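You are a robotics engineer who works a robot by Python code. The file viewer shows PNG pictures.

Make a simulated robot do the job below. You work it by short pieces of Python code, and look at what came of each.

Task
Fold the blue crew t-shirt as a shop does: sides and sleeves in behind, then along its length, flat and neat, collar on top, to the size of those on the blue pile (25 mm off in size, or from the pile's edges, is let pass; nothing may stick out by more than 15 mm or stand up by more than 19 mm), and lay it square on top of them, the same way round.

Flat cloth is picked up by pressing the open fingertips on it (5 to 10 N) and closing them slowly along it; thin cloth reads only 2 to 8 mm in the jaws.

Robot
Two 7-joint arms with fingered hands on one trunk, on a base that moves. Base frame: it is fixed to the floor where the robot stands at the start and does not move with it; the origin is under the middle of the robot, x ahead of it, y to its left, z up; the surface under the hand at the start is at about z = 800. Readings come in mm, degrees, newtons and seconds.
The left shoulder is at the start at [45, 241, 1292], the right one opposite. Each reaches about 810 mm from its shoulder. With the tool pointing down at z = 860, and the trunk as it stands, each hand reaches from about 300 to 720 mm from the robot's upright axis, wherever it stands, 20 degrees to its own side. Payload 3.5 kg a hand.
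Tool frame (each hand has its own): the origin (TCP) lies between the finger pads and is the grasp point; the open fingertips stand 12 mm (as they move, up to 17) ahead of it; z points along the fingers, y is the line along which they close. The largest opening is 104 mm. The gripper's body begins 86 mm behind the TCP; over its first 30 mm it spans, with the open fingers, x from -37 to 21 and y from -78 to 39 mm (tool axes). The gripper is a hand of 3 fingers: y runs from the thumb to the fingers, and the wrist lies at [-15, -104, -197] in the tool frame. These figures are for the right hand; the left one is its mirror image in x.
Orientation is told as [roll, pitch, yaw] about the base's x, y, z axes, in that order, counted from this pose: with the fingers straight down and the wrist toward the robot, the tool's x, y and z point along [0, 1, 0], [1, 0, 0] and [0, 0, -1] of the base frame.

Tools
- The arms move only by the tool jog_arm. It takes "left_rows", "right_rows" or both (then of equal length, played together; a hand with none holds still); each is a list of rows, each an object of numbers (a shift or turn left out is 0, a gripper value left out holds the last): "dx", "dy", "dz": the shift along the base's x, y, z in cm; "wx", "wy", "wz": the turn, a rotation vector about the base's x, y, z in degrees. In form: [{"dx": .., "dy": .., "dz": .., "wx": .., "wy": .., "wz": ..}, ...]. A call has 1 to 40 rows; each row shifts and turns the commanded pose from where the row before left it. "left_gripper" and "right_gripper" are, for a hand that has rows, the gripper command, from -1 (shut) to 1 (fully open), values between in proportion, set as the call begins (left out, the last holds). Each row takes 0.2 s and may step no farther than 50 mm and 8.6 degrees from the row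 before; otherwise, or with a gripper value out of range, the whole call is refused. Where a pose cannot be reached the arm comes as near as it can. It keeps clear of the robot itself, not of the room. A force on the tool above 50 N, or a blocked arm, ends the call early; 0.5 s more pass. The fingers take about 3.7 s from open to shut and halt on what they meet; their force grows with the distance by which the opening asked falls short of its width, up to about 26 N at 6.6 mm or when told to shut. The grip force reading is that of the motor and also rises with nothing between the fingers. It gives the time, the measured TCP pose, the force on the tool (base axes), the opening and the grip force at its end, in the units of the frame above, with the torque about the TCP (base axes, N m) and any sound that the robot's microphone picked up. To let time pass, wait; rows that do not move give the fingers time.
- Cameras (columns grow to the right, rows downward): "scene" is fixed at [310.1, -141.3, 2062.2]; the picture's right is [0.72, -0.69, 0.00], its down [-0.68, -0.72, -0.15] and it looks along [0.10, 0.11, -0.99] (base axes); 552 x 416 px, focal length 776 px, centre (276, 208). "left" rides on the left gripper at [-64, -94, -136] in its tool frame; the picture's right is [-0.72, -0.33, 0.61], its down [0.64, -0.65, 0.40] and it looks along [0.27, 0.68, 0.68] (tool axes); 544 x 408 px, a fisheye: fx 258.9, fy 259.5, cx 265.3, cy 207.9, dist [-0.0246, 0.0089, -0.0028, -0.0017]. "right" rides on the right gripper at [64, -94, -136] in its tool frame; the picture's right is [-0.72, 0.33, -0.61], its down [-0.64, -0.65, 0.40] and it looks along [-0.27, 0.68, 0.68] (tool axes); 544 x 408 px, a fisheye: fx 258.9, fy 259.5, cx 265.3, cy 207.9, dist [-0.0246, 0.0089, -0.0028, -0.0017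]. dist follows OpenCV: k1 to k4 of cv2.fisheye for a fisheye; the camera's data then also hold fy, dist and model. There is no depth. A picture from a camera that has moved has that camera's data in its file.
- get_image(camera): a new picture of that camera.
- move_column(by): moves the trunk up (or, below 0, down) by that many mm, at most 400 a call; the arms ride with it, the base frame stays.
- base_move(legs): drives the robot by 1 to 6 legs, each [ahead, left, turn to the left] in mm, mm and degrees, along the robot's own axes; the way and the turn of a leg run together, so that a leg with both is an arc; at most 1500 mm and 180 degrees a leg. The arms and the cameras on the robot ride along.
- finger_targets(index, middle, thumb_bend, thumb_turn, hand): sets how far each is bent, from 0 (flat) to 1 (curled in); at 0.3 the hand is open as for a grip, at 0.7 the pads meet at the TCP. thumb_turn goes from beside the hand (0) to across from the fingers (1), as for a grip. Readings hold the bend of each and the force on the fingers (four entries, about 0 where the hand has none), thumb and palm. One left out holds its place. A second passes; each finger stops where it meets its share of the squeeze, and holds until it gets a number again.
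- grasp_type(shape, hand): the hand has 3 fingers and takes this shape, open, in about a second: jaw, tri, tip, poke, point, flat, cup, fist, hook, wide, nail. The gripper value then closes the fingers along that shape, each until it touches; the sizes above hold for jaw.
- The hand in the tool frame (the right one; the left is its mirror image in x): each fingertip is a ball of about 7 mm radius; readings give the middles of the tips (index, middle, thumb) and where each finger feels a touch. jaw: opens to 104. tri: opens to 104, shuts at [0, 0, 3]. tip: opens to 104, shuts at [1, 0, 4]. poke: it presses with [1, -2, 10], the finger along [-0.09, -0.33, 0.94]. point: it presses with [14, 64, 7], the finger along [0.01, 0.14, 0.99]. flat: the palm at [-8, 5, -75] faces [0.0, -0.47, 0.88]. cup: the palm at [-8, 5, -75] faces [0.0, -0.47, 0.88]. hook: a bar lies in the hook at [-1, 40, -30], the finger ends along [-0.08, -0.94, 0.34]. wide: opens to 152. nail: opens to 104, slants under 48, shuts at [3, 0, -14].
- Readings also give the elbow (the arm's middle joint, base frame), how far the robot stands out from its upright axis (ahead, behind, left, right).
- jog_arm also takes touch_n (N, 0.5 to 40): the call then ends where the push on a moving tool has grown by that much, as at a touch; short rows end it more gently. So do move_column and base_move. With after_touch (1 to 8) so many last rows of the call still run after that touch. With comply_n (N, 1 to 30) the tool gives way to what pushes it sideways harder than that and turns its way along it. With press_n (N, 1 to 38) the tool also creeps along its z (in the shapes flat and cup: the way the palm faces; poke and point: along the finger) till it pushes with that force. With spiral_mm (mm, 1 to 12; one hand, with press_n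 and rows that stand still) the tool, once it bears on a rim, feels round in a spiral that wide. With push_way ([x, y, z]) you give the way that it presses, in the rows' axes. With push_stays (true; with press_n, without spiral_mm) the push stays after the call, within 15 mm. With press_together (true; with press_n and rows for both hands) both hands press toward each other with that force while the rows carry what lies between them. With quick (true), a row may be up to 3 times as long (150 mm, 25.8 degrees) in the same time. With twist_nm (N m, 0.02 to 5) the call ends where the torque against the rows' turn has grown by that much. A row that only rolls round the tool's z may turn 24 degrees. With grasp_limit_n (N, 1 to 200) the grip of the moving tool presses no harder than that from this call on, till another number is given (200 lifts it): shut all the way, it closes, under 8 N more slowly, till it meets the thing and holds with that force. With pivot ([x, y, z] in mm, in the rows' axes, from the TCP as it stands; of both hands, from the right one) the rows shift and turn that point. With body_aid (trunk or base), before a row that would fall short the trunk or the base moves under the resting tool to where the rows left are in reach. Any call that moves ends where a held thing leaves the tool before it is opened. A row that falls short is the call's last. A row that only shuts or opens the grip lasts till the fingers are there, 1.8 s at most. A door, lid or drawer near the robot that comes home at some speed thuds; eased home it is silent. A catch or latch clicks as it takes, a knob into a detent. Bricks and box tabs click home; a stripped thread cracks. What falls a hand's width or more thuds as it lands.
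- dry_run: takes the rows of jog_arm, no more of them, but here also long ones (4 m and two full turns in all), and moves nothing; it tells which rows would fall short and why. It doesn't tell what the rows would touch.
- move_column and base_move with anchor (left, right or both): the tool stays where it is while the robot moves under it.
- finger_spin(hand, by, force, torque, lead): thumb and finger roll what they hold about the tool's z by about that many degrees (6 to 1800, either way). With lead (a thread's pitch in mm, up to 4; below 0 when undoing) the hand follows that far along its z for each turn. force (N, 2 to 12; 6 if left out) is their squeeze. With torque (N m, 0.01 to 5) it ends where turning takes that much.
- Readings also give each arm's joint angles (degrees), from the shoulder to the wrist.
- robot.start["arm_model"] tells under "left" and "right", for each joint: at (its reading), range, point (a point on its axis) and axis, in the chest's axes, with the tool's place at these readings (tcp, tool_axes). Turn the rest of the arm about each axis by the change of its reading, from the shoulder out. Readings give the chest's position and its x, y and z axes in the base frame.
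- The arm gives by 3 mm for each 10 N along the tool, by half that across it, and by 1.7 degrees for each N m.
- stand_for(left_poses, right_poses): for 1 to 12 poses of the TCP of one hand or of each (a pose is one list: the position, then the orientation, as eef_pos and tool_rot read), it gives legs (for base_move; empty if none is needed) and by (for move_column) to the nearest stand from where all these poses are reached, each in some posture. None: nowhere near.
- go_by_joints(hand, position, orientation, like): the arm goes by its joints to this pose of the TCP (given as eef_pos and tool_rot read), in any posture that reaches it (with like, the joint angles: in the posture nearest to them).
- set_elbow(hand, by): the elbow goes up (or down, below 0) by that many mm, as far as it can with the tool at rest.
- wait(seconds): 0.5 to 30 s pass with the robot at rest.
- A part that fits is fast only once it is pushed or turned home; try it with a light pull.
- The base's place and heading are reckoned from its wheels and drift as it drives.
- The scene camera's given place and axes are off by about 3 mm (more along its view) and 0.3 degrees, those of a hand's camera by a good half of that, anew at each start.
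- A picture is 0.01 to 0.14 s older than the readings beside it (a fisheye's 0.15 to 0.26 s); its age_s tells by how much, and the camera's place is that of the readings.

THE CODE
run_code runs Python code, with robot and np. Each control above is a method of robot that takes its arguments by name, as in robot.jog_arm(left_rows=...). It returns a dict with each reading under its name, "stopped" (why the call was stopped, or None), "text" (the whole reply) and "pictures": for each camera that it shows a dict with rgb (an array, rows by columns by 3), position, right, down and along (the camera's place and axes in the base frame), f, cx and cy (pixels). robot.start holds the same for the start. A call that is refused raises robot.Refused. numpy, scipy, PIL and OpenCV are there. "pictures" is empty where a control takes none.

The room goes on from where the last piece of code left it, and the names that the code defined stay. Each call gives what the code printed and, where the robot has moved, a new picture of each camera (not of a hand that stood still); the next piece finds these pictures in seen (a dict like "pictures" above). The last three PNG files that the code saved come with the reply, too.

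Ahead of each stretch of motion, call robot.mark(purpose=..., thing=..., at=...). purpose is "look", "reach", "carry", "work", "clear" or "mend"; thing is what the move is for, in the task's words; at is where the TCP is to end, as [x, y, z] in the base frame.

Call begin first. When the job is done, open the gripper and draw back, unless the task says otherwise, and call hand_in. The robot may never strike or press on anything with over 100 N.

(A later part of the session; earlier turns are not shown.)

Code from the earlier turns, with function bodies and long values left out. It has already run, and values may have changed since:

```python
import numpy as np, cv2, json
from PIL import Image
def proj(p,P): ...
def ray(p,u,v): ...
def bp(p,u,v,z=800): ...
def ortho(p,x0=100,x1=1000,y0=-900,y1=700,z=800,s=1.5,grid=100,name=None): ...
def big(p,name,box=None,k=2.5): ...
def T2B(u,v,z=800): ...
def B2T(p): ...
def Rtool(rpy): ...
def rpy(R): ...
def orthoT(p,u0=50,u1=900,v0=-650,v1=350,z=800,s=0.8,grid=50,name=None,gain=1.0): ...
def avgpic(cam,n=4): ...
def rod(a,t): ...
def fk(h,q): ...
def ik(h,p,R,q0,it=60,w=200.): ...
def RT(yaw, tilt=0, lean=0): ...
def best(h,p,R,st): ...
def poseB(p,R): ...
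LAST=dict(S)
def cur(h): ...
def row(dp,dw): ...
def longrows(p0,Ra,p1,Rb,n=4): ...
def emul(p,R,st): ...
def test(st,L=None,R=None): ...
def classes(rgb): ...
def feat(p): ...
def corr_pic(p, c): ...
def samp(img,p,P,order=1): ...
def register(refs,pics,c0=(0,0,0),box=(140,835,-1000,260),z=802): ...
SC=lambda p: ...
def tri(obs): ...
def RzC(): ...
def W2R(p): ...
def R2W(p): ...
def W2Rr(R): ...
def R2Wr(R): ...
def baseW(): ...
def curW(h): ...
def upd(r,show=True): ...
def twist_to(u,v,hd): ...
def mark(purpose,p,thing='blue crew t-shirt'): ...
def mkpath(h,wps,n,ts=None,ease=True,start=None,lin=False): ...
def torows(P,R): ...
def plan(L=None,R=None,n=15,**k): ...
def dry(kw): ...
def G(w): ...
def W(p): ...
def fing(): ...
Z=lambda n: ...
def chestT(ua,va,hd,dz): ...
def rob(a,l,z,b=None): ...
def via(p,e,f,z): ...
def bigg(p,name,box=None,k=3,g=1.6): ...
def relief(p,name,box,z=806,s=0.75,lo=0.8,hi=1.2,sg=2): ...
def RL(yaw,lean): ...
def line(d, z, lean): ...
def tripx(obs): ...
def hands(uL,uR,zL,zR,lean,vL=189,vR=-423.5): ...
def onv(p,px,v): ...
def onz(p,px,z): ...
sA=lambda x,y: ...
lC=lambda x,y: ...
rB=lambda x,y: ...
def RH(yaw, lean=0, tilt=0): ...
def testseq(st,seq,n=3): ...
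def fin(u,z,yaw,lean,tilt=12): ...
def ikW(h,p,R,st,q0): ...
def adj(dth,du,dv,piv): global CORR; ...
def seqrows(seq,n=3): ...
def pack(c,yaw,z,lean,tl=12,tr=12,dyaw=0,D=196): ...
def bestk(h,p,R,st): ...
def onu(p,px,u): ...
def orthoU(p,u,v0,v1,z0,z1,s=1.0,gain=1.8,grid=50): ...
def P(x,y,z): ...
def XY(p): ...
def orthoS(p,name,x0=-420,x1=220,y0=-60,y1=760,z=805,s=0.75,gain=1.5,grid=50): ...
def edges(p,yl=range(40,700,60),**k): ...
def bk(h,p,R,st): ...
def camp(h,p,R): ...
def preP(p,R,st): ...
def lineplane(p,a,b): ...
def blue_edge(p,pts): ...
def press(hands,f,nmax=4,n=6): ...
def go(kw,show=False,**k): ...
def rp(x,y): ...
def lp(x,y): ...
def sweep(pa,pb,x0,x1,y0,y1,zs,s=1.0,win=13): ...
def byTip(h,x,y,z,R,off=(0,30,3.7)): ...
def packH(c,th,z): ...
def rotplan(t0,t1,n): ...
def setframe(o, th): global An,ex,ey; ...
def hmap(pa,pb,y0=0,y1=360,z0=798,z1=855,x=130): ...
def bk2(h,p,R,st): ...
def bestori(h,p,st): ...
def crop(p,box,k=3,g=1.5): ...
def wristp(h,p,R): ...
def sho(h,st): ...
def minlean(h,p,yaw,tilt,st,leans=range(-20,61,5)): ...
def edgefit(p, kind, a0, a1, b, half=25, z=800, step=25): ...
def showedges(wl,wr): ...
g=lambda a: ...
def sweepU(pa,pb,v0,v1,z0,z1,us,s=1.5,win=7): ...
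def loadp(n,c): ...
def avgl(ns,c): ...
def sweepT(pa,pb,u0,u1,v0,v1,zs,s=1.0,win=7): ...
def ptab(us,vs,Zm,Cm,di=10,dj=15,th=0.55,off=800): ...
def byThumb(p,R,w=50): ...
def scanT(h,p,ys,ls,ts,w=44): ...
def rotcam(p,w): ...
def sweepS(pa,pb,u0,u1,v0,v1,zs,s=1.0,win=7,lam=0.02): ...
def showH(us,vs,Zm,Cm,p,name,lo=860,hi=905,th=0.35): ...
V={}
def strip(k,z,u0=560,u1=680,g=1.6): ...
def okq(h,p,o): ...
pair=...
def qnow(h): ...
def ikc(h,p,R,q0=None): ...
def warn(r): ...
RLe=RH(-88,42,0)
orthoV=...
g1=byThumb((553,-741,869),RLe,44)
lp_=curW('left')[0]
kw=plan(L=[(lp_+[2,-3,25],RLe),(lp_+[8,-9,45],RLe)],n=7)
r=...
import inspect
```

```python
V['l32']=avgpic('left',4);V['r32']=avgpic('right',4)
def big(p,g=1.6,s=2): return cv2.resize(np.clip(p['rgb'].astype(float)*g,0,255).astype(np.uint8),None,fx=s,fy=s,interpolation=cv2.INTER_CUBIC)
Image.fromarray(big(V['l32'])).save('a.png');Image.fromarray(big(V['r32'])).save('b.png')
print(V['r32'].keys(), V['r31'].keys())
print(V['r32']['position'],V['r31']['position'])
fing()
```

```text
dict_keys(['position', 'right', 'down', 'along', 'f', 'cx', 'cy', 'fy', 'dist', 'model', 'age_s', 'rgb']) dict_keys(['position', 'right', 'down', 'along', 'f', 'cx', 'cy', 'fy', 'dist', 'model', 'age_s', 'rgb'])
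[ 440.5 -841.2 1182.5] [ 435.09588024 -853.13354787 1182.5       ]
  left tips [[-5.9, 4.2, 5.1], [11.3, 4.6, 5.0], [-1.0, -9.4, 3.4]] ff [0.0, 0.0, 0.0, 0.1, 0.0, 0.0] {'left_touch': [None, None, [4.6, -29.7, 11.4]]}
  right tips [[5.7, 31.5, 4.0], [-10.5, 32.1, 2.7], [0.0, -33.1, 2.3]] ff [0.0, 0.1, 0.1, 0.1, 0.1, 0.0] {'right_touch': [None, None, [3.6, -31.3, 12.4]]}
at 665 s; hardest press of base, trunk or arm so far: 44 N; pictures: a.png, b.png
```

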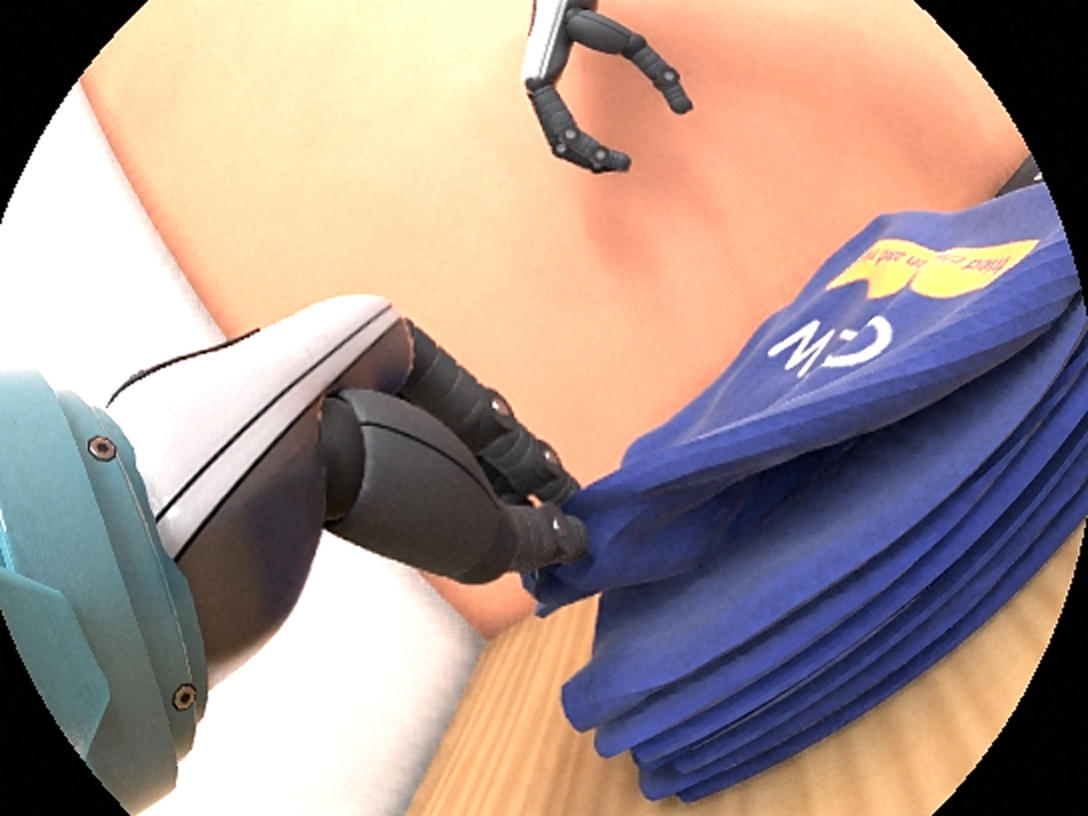

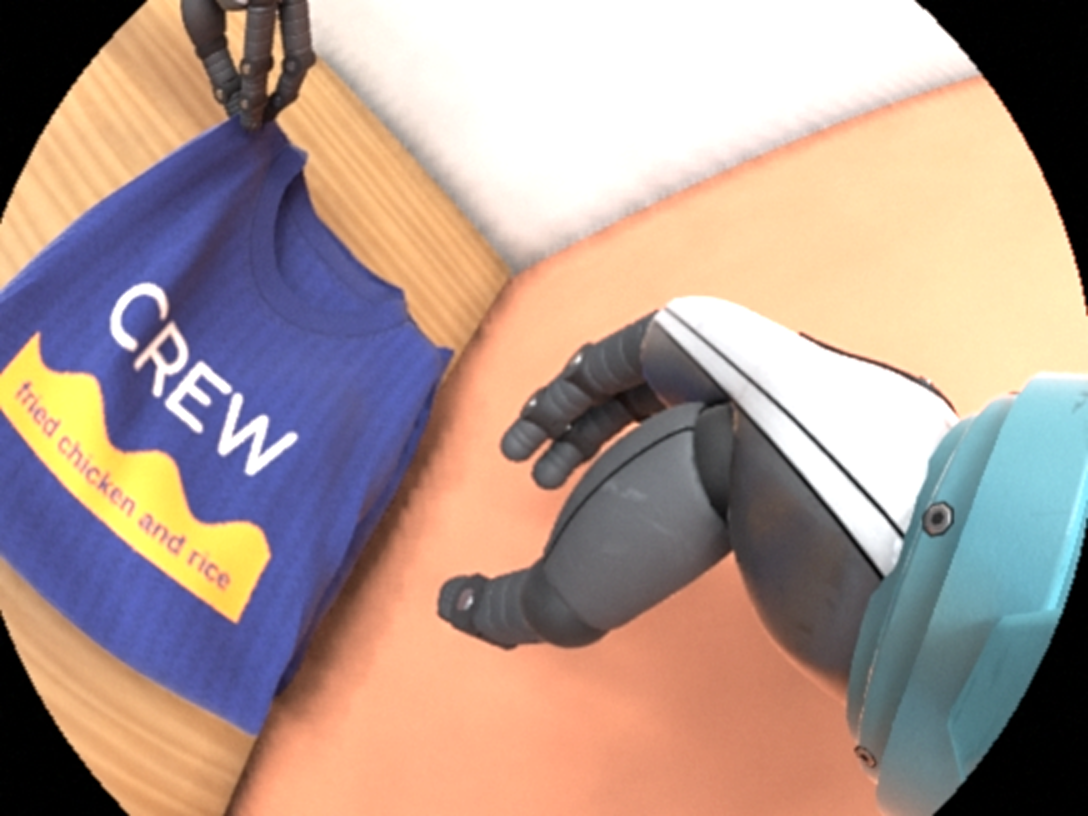

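```python
V['l32']=W(V['l32']);V['r32']=W(V['r32'])
a=orthoT(V['r32'],480,660,-1070,-730,900,0.3,20,None,1.8)
b=orthoT(V['r28'],480,660,-1070,-730,880,0.3,20,None,1.8)
Image.fromarray(np.vstack([a,b])).save('a.png')
c=V['r32']['rgb'][30:200,90:240];Image.fromarray(cv2.resize(np.clip(c*2.0,0,255).astype(np.uint8),None,fx=6,fy=6,interpolation=cv2.INTER_CUBIC)).save('b.png')
c=V['l32']['rgb'][200:408,230:440];Image.fromarray(cv2.resize(np.clip(c*2.2,0,255).astype(np.uint8),None,fx=5,fy=5,interpolation=cv2.INTER_CUBIC)).save('c.png')
```

```text
at 665 s; hardest press of base, trunk or arm so far: 44 N; pictures: a.png, b.png, c.png
```

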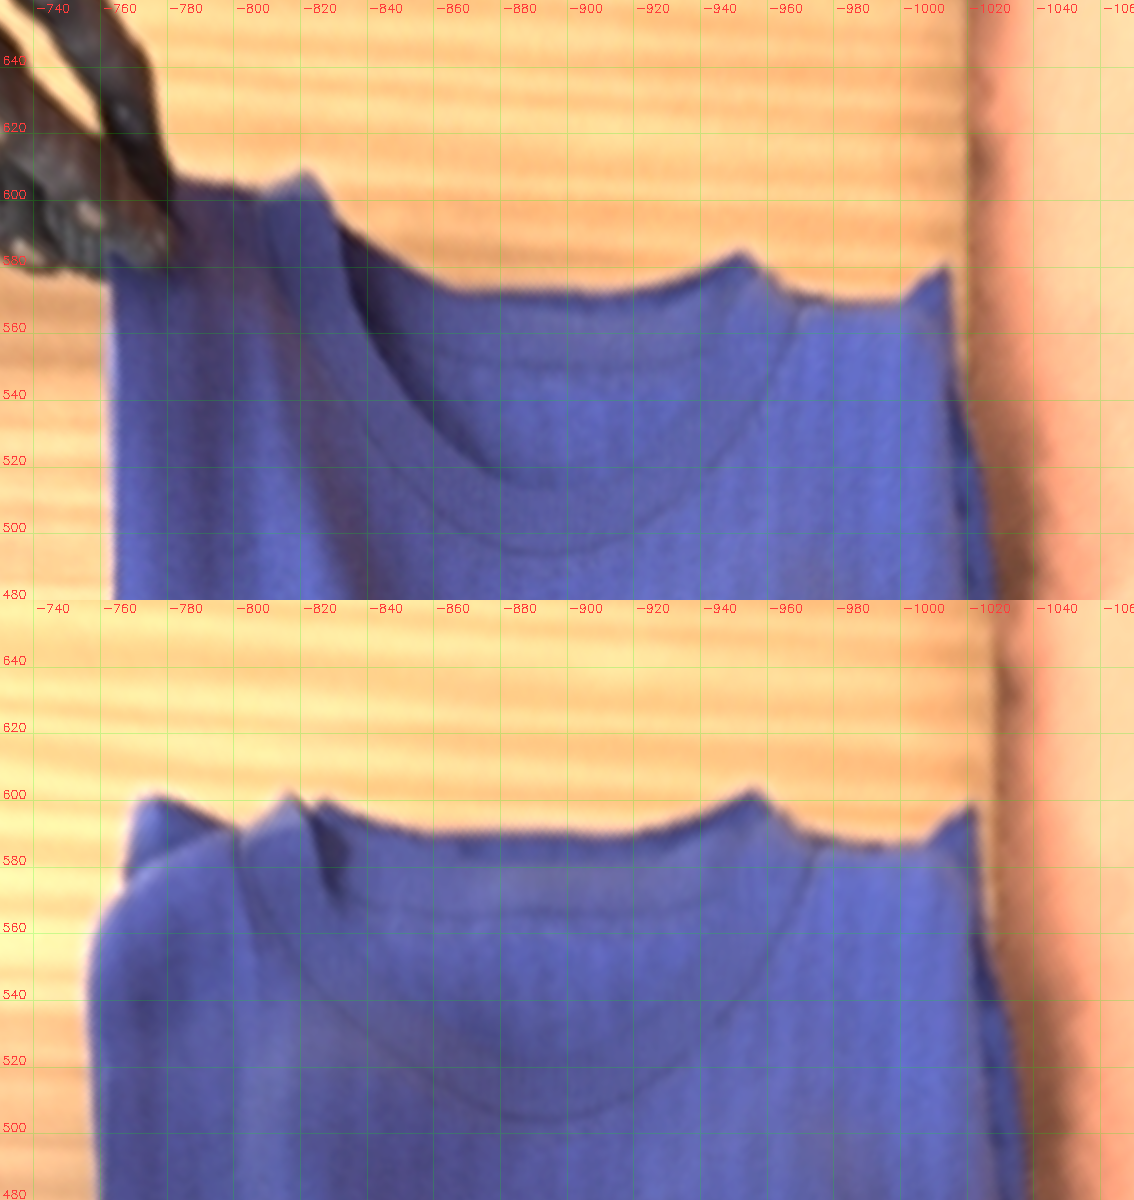

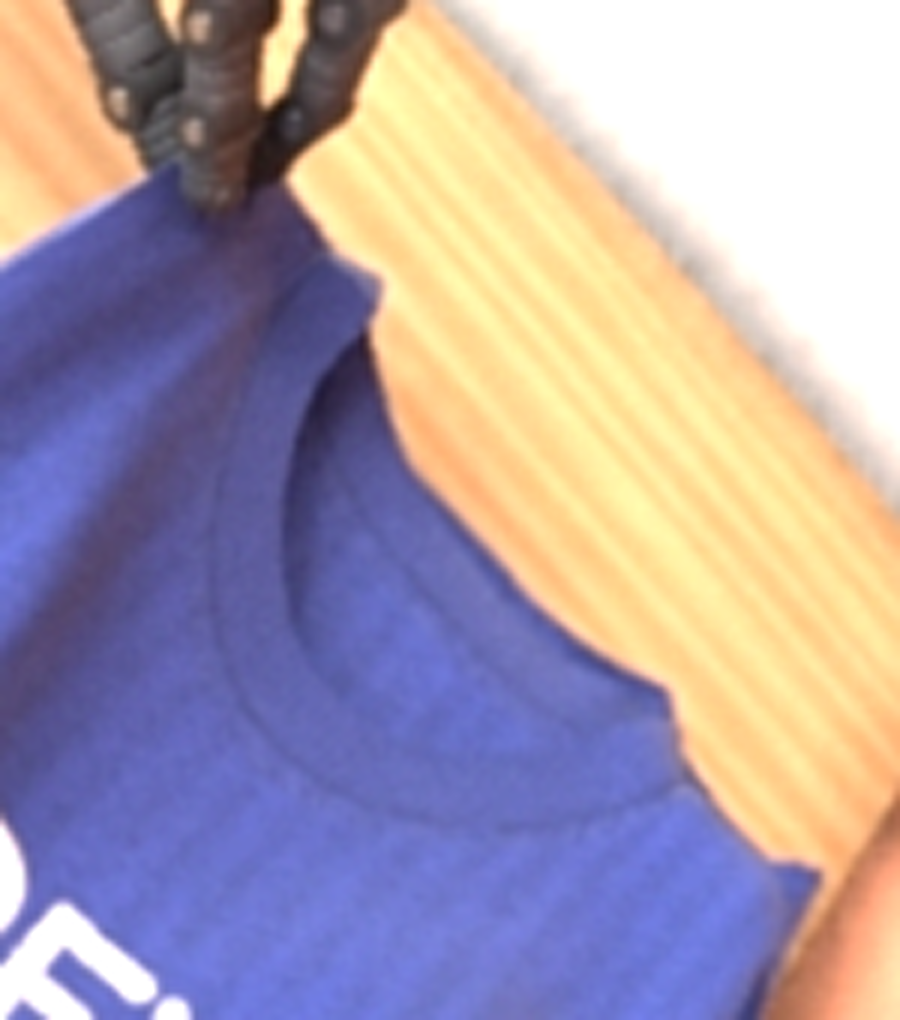

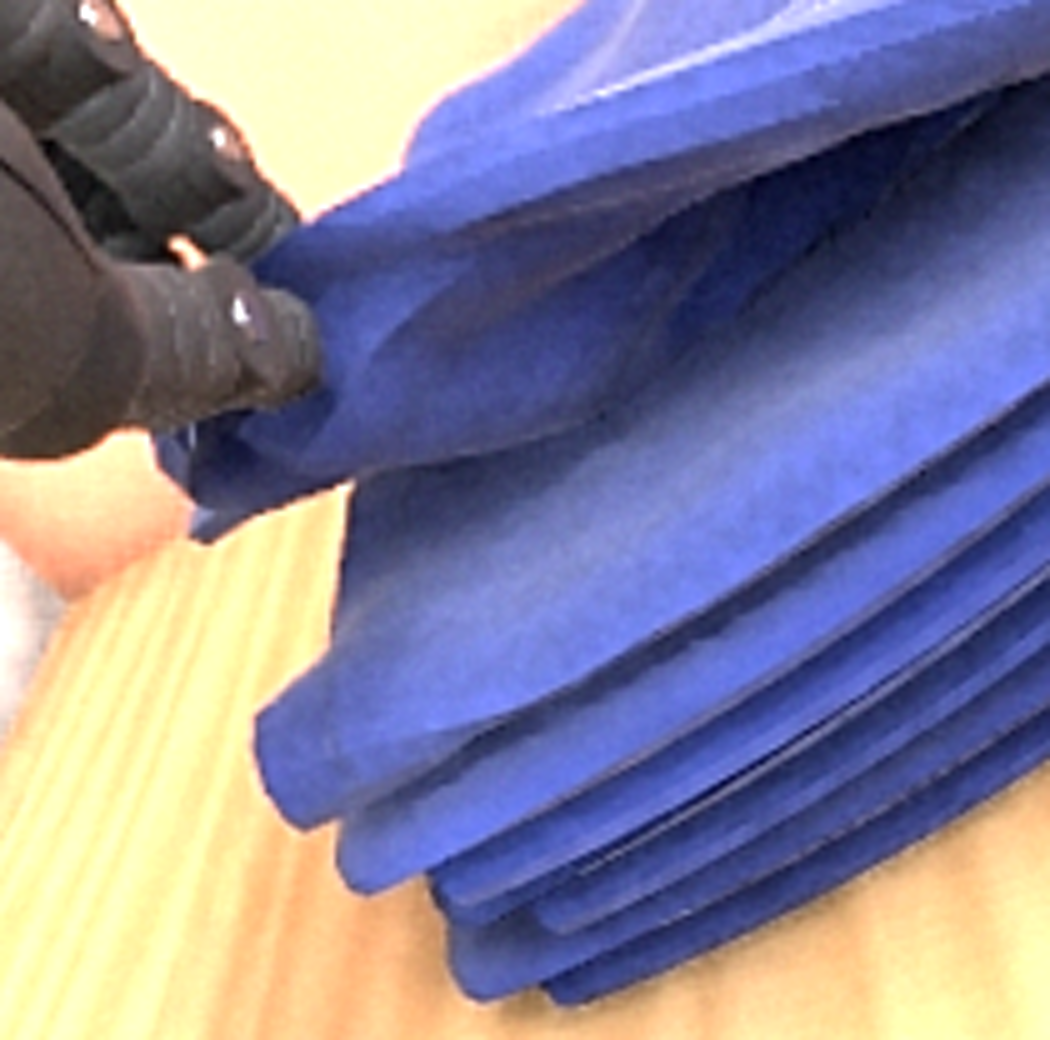

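```python
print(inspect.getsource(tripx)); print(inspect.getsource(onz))
print(tripx((V['l32'],(271,308)),(V['r32'],(153.3,76.7))))
print(tripx((V['l32'],(262,290)),(V['r32'],(153.3,76.7))))
```

```text
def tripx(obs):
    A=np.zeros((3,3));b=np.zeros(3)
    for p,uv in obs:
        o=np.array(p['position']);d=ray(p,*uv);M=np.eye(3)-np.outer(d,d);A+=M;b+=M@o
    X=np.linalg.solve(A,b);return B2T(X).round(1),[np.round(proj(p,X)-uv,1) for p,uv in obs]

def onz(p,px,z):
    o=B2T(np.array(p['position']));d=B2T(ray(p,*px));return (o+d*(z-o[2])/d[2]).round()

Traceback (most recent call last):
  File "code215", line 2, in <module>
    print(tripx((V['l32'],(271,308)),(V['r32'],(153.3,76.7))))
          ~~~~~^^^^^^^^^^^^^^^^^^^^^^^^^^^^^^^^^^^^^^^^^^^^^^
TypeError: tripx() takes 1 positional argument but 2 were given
at 665 s; hardest press of base, trunk or arm so far: 44 N; pictures: none, as the robot has not moved
```

```python
print(tripx([(V['l32'],(271,308)),(V['r32'],(153.3,76.7))]))
print(tripx([(V['l32'],(262,290)),(V['r32'],(153.3,76.7))]))
for z in (895,905,915,925): print(z,onz(V['r32'],(153.3,76.7),z),onz(V['l32'],(271,308),z))
print('hem corner',[onz(V['l32'],(281,345),z) for z in (870,878,886)])
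```

```text
(array([ 615. , -820.1,  893.2]), [array([0.1, 0. ]), array([ 0.1, -0.1])])
(array([ 606. , -822.7,  908.7]), [array([5.5, 0.4]), array([ 2.1, -2.6])])
895 [ 613. -821.  895.] [ 613. -816.  895.]
905 [ 603. -824.  905.] [ 597. -792.  905.]
915 [ 593. -826.  915.] [ 582. -767.  915.]
925 [ 582. -829.  925.] [ 567. -743.  925.]
hem corner [array([ 617., -791.,  870.]), array([ 608., -778.,  878.]), array([ 598., -765.,  886.])]
at 665 s; hardest press of base, trunk or arm so far: 44 N; pictures: none, as the robot has not moved
```

```python
RLe=RH(-88,42,0)
kw=plan(L=[((571,-780,926),RLe),((571.5,-778,908),RLe),((566.5,-776,892),RLe)],n=10)
if dry(kw):
    mark('work',(566.5,-776,892)); r=go(kw,True); warn(r)
V['l33']=W(avgpic('left',4));V['r33']=W(avgpic('right',4))
a=orthoT(V['r33'],480,660,-1070,-730,880,0.3,20,None,1.8)
b=orthoT(V['r28'],480,660,-1070,-730,880,0.3,20,None,1.8)
Image.fromarray(np.vstack([a,b])).save('a.png')
c=V['l33']['rgb'][160:368,230:440];Image.fromarray(cv2.resize(np.clip(c*2.2,0,255).astype(np.uint8),None,fx=5,fy=5,interpolation=cv2.INTER_CUBIC)).save('c.png')
```

```text
left_rows max step 6.4 0.2
every row is in reach
t 667.9 stopped None baseW [ -28.9 -346.5  -33. ] chest [  50. -397. 1076.] pitch 14.7
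  left [ 566.9 -775.9  890.9] rot [ -0.  -41.8 -87.9] F [ 2.4  0.7 -0.1] w 0.0 gf 8.2 elb [ 479. -315. 1048.] q [ 102   17 -108   60   32   14   62]
  right [  400.8 -1000.   1058.6] rot [-11.8   2.7  -4.8] F [0.1 0.2 0.6] w 49.7 gf 0.0 elb [  87. -866. 1119.] q [111  30 -55  50  66 -86 -18]
['hardest press of base, trunk or arm so far: 44 N']
at 668 s; hardest press of base, trunk or arm so far: 44 N; pictures: scene, left, a.png, c.png
```

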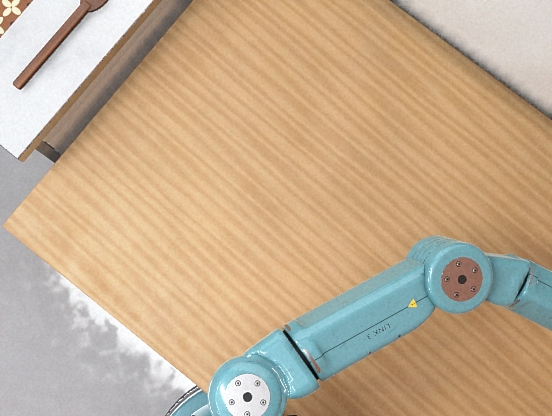

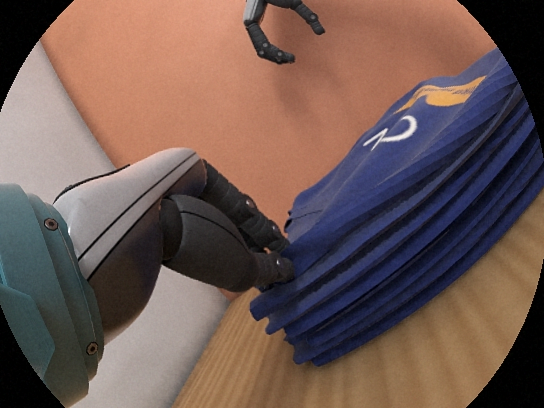

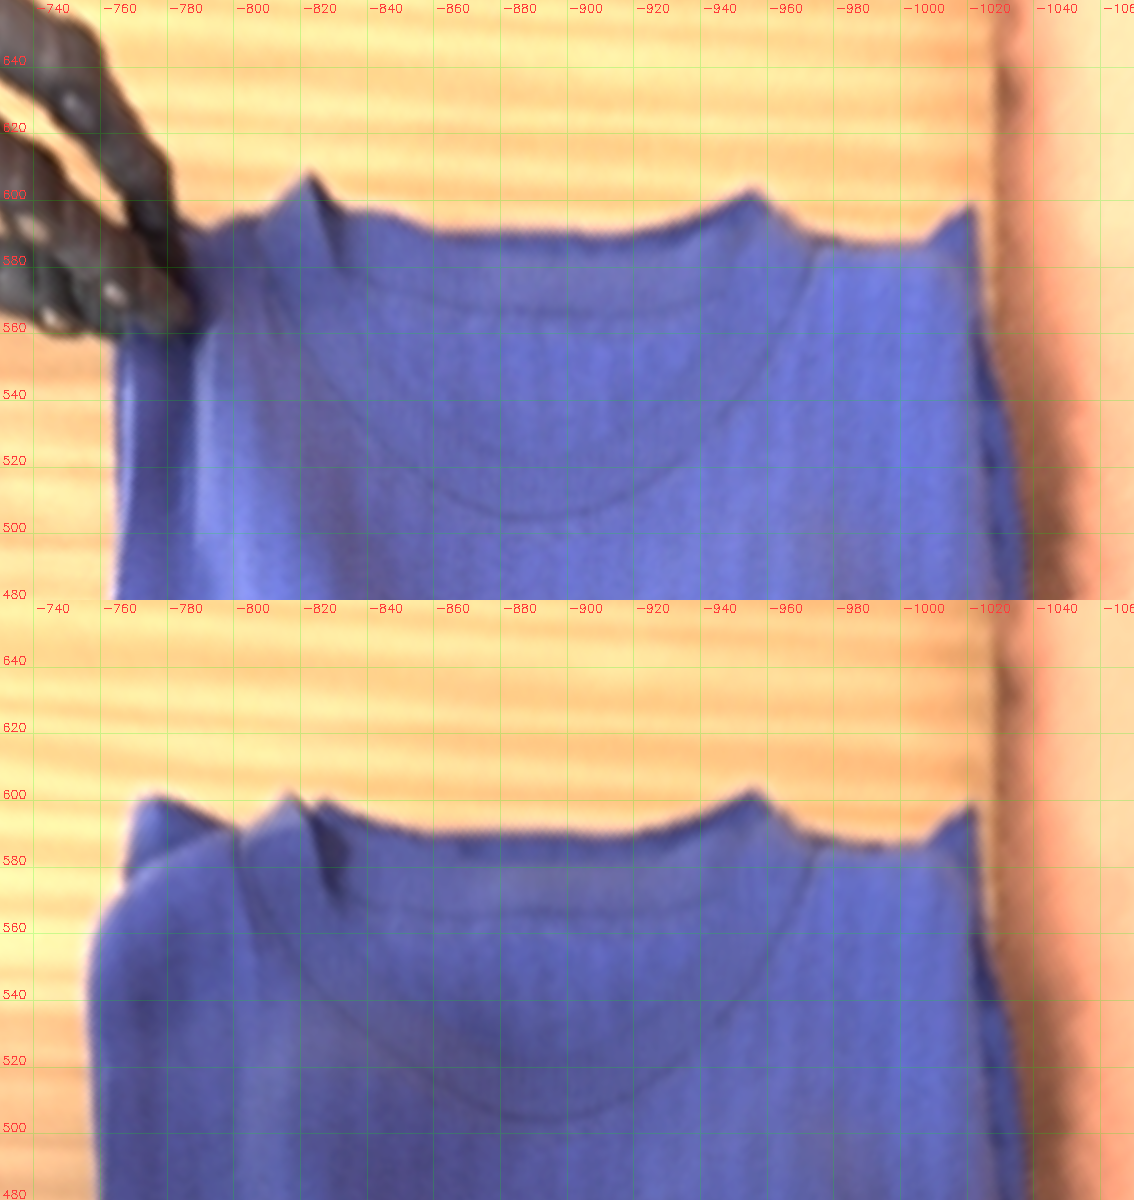

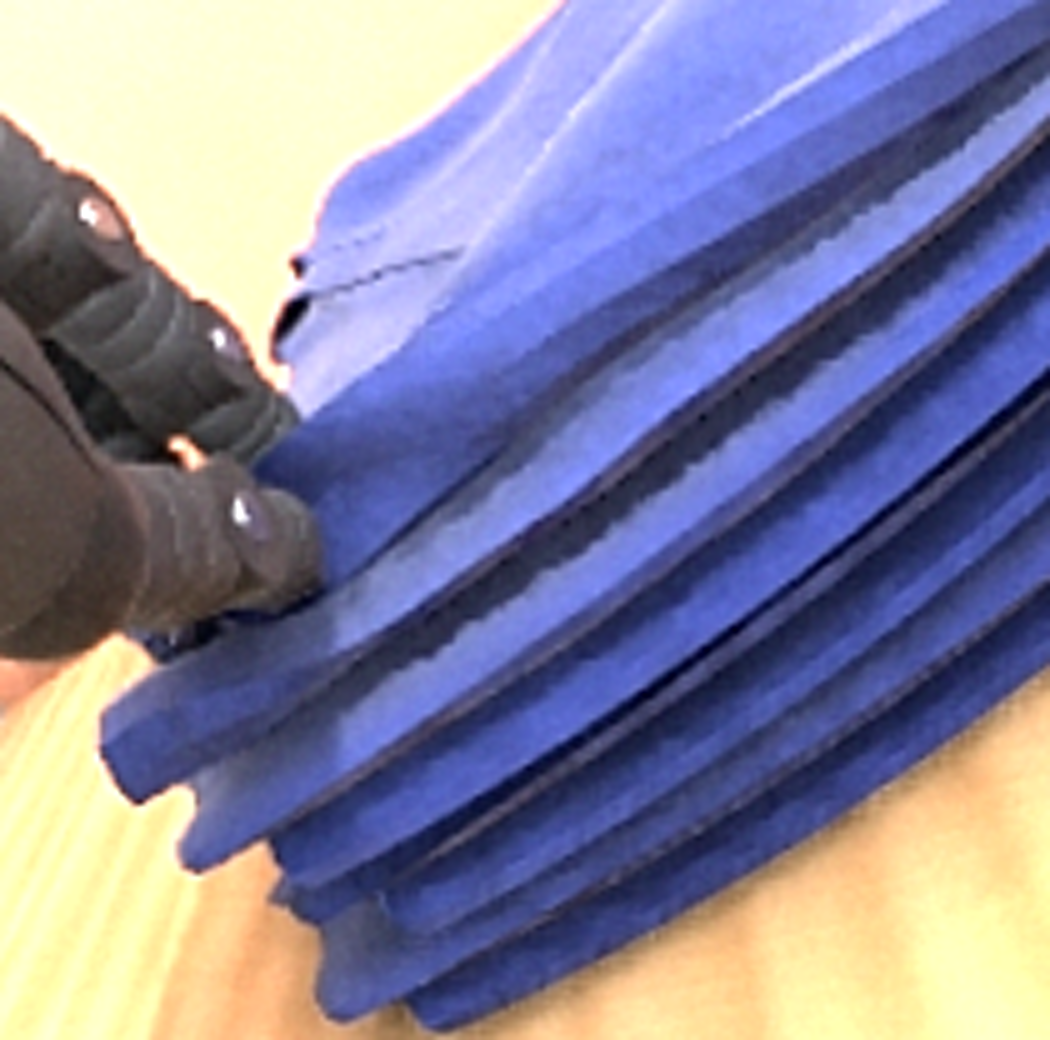

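```python
for p in [(640,-740,930),(670,-740,930),(690,-740,930),(690,-780,920),(660,-800,940),(640,-860,960),(600,-950,900)]:
    for yaw,ln in [(-88,42),(-88,20),(-70,20),(-100,20),(-70,42),(-110,30)]:
        R=RH(yaw,ln,0);q,e,el=ikc('left',p,R)
        print(p,yaw,ln,'err',round(e,1),'cam',camp('left',p,R).round(),'q',np.round(q).astype(int))
```

```text
(640, -740, 930) -88 42 err 0.1 cam [ 570. -581.  968.] q [ 107   14 -122   41   32   33   76]
(640, -740, 930) -88 20 err 3.8 cam [ 571. -607. 1026.] q [ 109   -3 -145   11   15   51  114]
(640, -740, 930) -70 20 err 0.2 cam [ 534. -635. 1026.] q [ 124    3 -145   49    2   17  136]
(640, -740, 930) -100 20 err 28.5 cam [ 600. -596. 1026.] q [ 106   -4 -145    4   20   62  105]
(640, -740, 930) -70 42 err 0.2 cam [ 525. -611.  968.] q [ 99  24 -95  66  32  -6  57]
(640, -740, 930) -110 30 err 41.9 cam [ 631. -578. 1001.] q [ 111    6 -139   27   29   56   86]
(670, -740, 930) -88 42 err 4.0 cam [ 600. -581.  968.] q [ 101    3 -128   11   31   48   86]
(670, -740, 930) -88 20 err 24.2 cam [ 601. -607. 1026.] q [ 106   -4 -145    4   16   53  114]
(670, -740, 930) -70 20 err 0.2 cam [ 564. -635. 1026.] q [ 117    1 -145   31    3   28  134]
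(670, -740, 930) -100 20 err 45.7 cam [ 630. -596. 1026.] q [ 113    3 -144   24   21   51  100]
(670, -740, 930) -70 42 err 0.2 cam [ 555. -611.  968.] q [ 103   20 -105   55   35    3   63]
(670, -740, 930) -110 30 err 60.1 cam [ 661. -578. 1001.] q [ 111    7 -139   26   29   55   85]
(690, -740, 930) -88 42 err 22.9 cam [ 620. -581.  968.] q [ 104    7 -132   20   38   43   82]
(690, -740, 930) -88 20 err 36.7 cam [ 621. -607. 1026.] q [ 106   -3 -145    4   17   52  113]
(690, -740, 930) -70 20 err 5.5 cam [ 584. -635. 1026.] q [ 109   -3 -144   11    2   37  133]
(690, -740, 930) -100 20 err 55.6 cam [ 650. -596. 1026.] q [ 115    5 -144   28   22   46   97]
(690, -740, 930) -70 42 err 0.2 cam [ 575. -611.  968.] q [ 105   16 -112   46   36   10   69]
(690, -740, 930) -110 30 err 73.1 cam [ 681. -578. 1001.] q [ 111    7 -139   25   29   56   85]
(690, -780, 920) -88 42 err 41.6 cam [ 620. -621.  958.] q [ 106    3 -137   24   47   37   77]
(690, -780, 920) -88 20 err 56.2 cam [ 621. -647. 1016.] q [ 113    0 -143   27   19   34  108]
(690, -780, 920) -70 20 err 29.7 cam [ 584. -675. 1016.] q [ 105   -9 -145    4    2   36  136]
(690, -780, 920) -100 20 err 76.8 cam [ 650. -636. 1016.] q [ 113    1 -143   26   23   43   98]
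(690, -780, 920) -70 42 err 0.3 cam [ 575. -651.  958.] q [ 101   -1 -125   17   34   21   84]
(690, -780, 920) -110 30 err 91.7 cam [ 681. -618.  991.] q [ 110    3 -140   24   31   51   85]
(660, -800, 940) -88 42 err 30.7 cam [ 590. -641.  978.] q [ 108    0 -140   24   50   36   80]
(660, -800, 940) -88 20 err 49.5 cam [ 591. -667. 1036.] q [ 114   -4 -143   24   16   36  114]
(660, -800, 940) -70 20 err 22.0 cam [ 554. -695. 1036.] q [ 114   -6 -144   24   -3   26  143]
(660, -800, 940) -100 20 err 68.2 cam [ 620. -656. 1036.] q [ 115   -1 -143   27   22   42  102]
(660, -800, 940) -70 42 err 0.3 cam [ 545. -671.  978.] q [ 106    4 -118   34   38   10   75]
(660, -800, 940) -110 30 err 82.4 cam [ 651. -638. 1011.] q [ 112    0 -141   24   32   51   88]
(640, -860, 960) -88 42 err 63.6 cam [ 570. -701.  998.] q [ 110   -7 -140   24   53   29   81]
(640, -860, 960) -88 20 err 76.4 cam [ 571. -727. 1056.] q [ 117   -9 -143   25   16   30  120]
(640, -860, 960) -70 20 err 49.7 cam [ 534. -755. 1056.] q [ 114  -10 -138   24  -18   22  156]
(640, -860, 960) -100 20 err 94.9 cam [ 600. -716. 1056.] q [ 116   -8 -143   24   22   38  107]
(640, -860, 960) -70 42 err 15.0 cam [ 525. -731.  998.] q [ 104  -13 -138   11   38   14   96]
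(640, -860, 960) -110 30 err 104.9 cam [ 631. -698. 1031.] q [ 114   -6 -142   24   36   45   90]
(600, -950, 900) -88 42 err 115.7 cam [ 530. -791.  938.] q [ 107  -15 -136   24   69   19   65]
(600, -950, 900) -88 20 err 137.0 cam [ 531. -817.  996.] q [ 113  -16 -141   24   25   20  120]
(600, -950, 900) -70 20 err 119.3 cam [ 494. -845.  996.] q [ 94 -21 -99   4 -64  23 153]
(600, -950, 900) -100 20 err 144.8 cam [ 560. -806.  996.] q [ 113  -15 -141   24   29   27  107]
(600, -950, 900) -70 42 err 91.1 cam [ 485. -821.  938.] q [  99  -13 -107   24   89    3   13]
(600, -950, 900) -110 30 err 157.1 cam [ 591. -788.  971.] q [ 111  -15 -140   24   43   34   86]
at 668 s; hardest press of base, trunk or arm so far: 44 N; pictures: none, as the robot has not moved
```

```python
p0=curW('left')[0]
kw=plan(L=[(p0+[0,4,12],RLe)],n=6,ease=False)
mark('clear',(650,-728,945))
r=go(kw,False,left_gripper=G(36),grasp_limit_n=200); warn(r)
p1=curW('left')[0];print(p1,LAST['left_gripper_width'],LAST['left_contact_force'])
kw=plan(L=[(p1+[1,20,5],RLe),(p1+[10,40,20],RLe),((650,-728,945),RLe)],n=12)
if dry(kw):
    r=go(kw,True); warn(r)
V['l34']=W(avgpic('left',5));V['r34']=W(avgpic('right',5))
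a=orthoT(V['r34'],480,660,-1070,-730,880,0.3,20,None,1.8)
b=orthoT(V['r28'],480,660,-1070,-730,880,0.3,20,None,1.8)
Image.fromarray(np.vstack([a,b])).save('a.png')
Image.fromarray(big(V['l34'],1.8)).save('b.png')
```

```text
left_rows max step 2.1 0.0
['hardest press of base, trunk or arm so far: 44 N']
[ 566.73899266 -771.93386702  903.4       ] 35.5 [2.6, 0.4, -0.9]
left_rows max step 14.7 0.1
every row is in reach
t 672.5 stopped None baseW [ -28.9 -346.5  -33. ] chest [  50. -397. 1076.] pitch 14.7
  left [ 649.8 -728.1  945.3] rot [  0.3 -42.2 -88.2] F [ 1.9  0.1 -0.8] w 35.5 gf 0.0 elb [ 482. -310. 1086.] q [ 110   18 -120   45   30   32   77]
  right [  400.8 -1000.   1058.6] rot [-11.8   2.7  -4.8] F [-0.  -0.1  0.5] w 49.7 gf 0.2 elb [  87. -866. 1119.] q [111  30 -55  50  66 -86 -18]
['hardest press of base, trunk or arm so far: 44 N']
at 672 s; hardest press of base, trunk or arm so far: 44 N; pictures: scene, left, a.png, b.png
```

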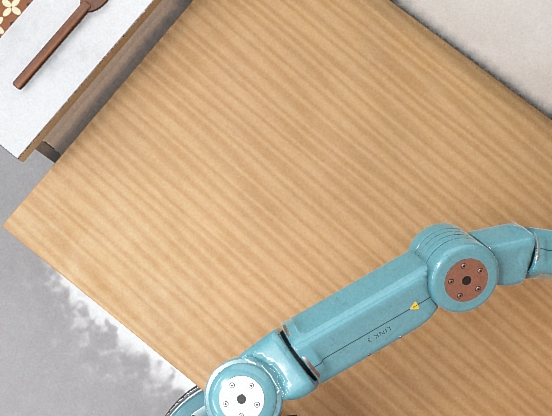

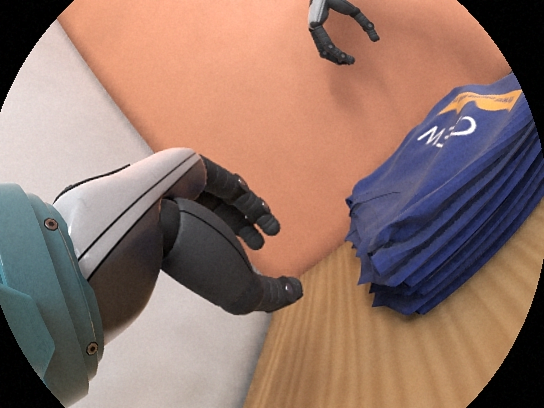

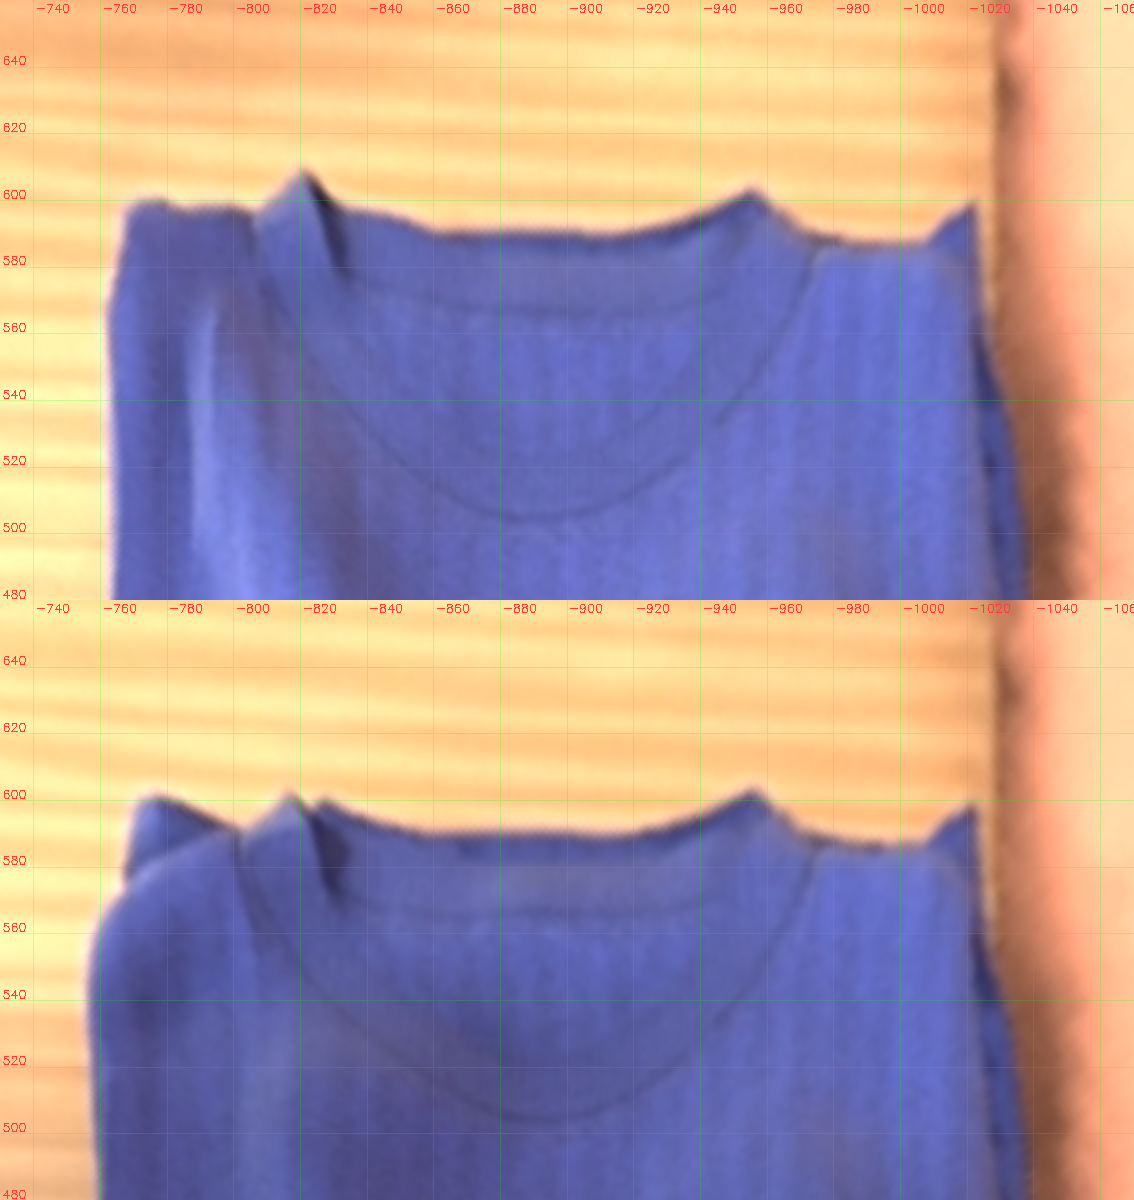

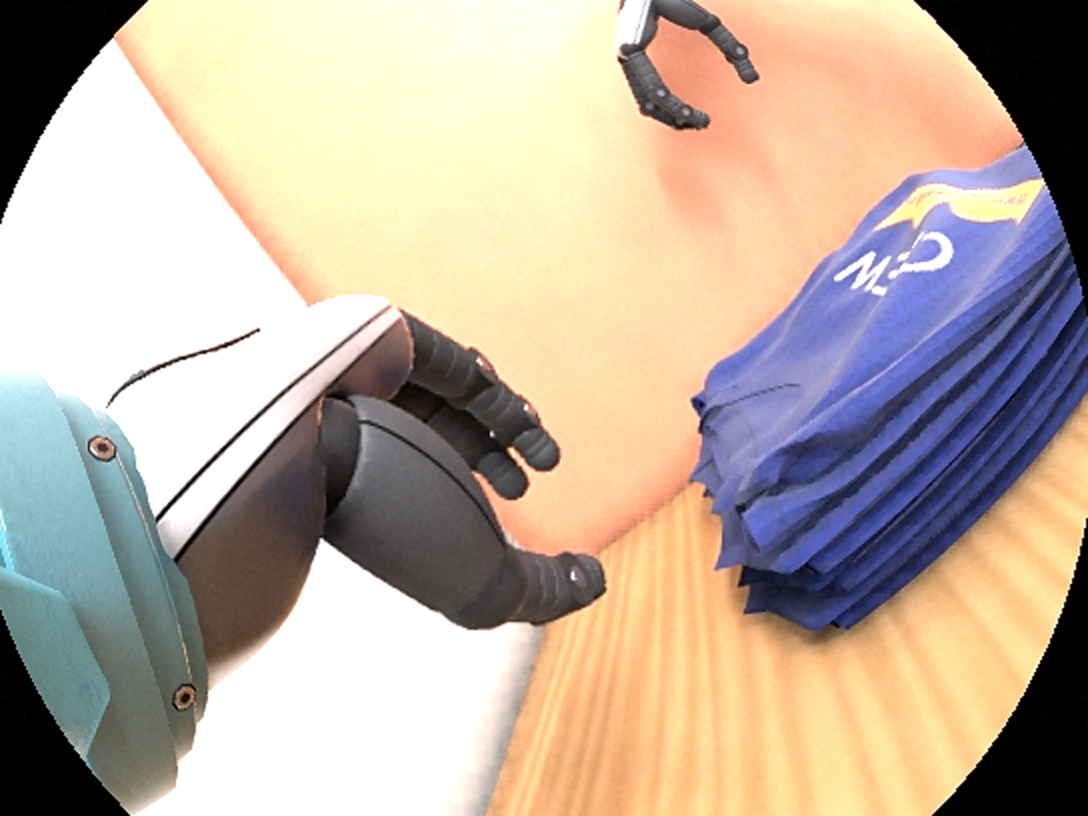

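```python
V['l34']=W(avgpic('left',10))
a=orthoV(V['l34'],-820,500,670,790,930,0.16,2.4)
b=orthoV(V['l34'],-958,500,670,790,930,0.16,2.4)
Image.fromarray(a).save('a.png');Image.fromarray(b).save('b.png')
c=V['l34']['rgb'][165:325,330:460];Image.fromarray(cv2.resize(np.clip(c*2.4,0,255).astype(np.uint8),None,fx=8,fy=8,interpolation=cv2.INTER_CUBIC)).save('c.png')
```

```text
at 672 s; hardest press of base, trunk or arm so far: 44 N; pictures: a.png, b.png, c.png
```

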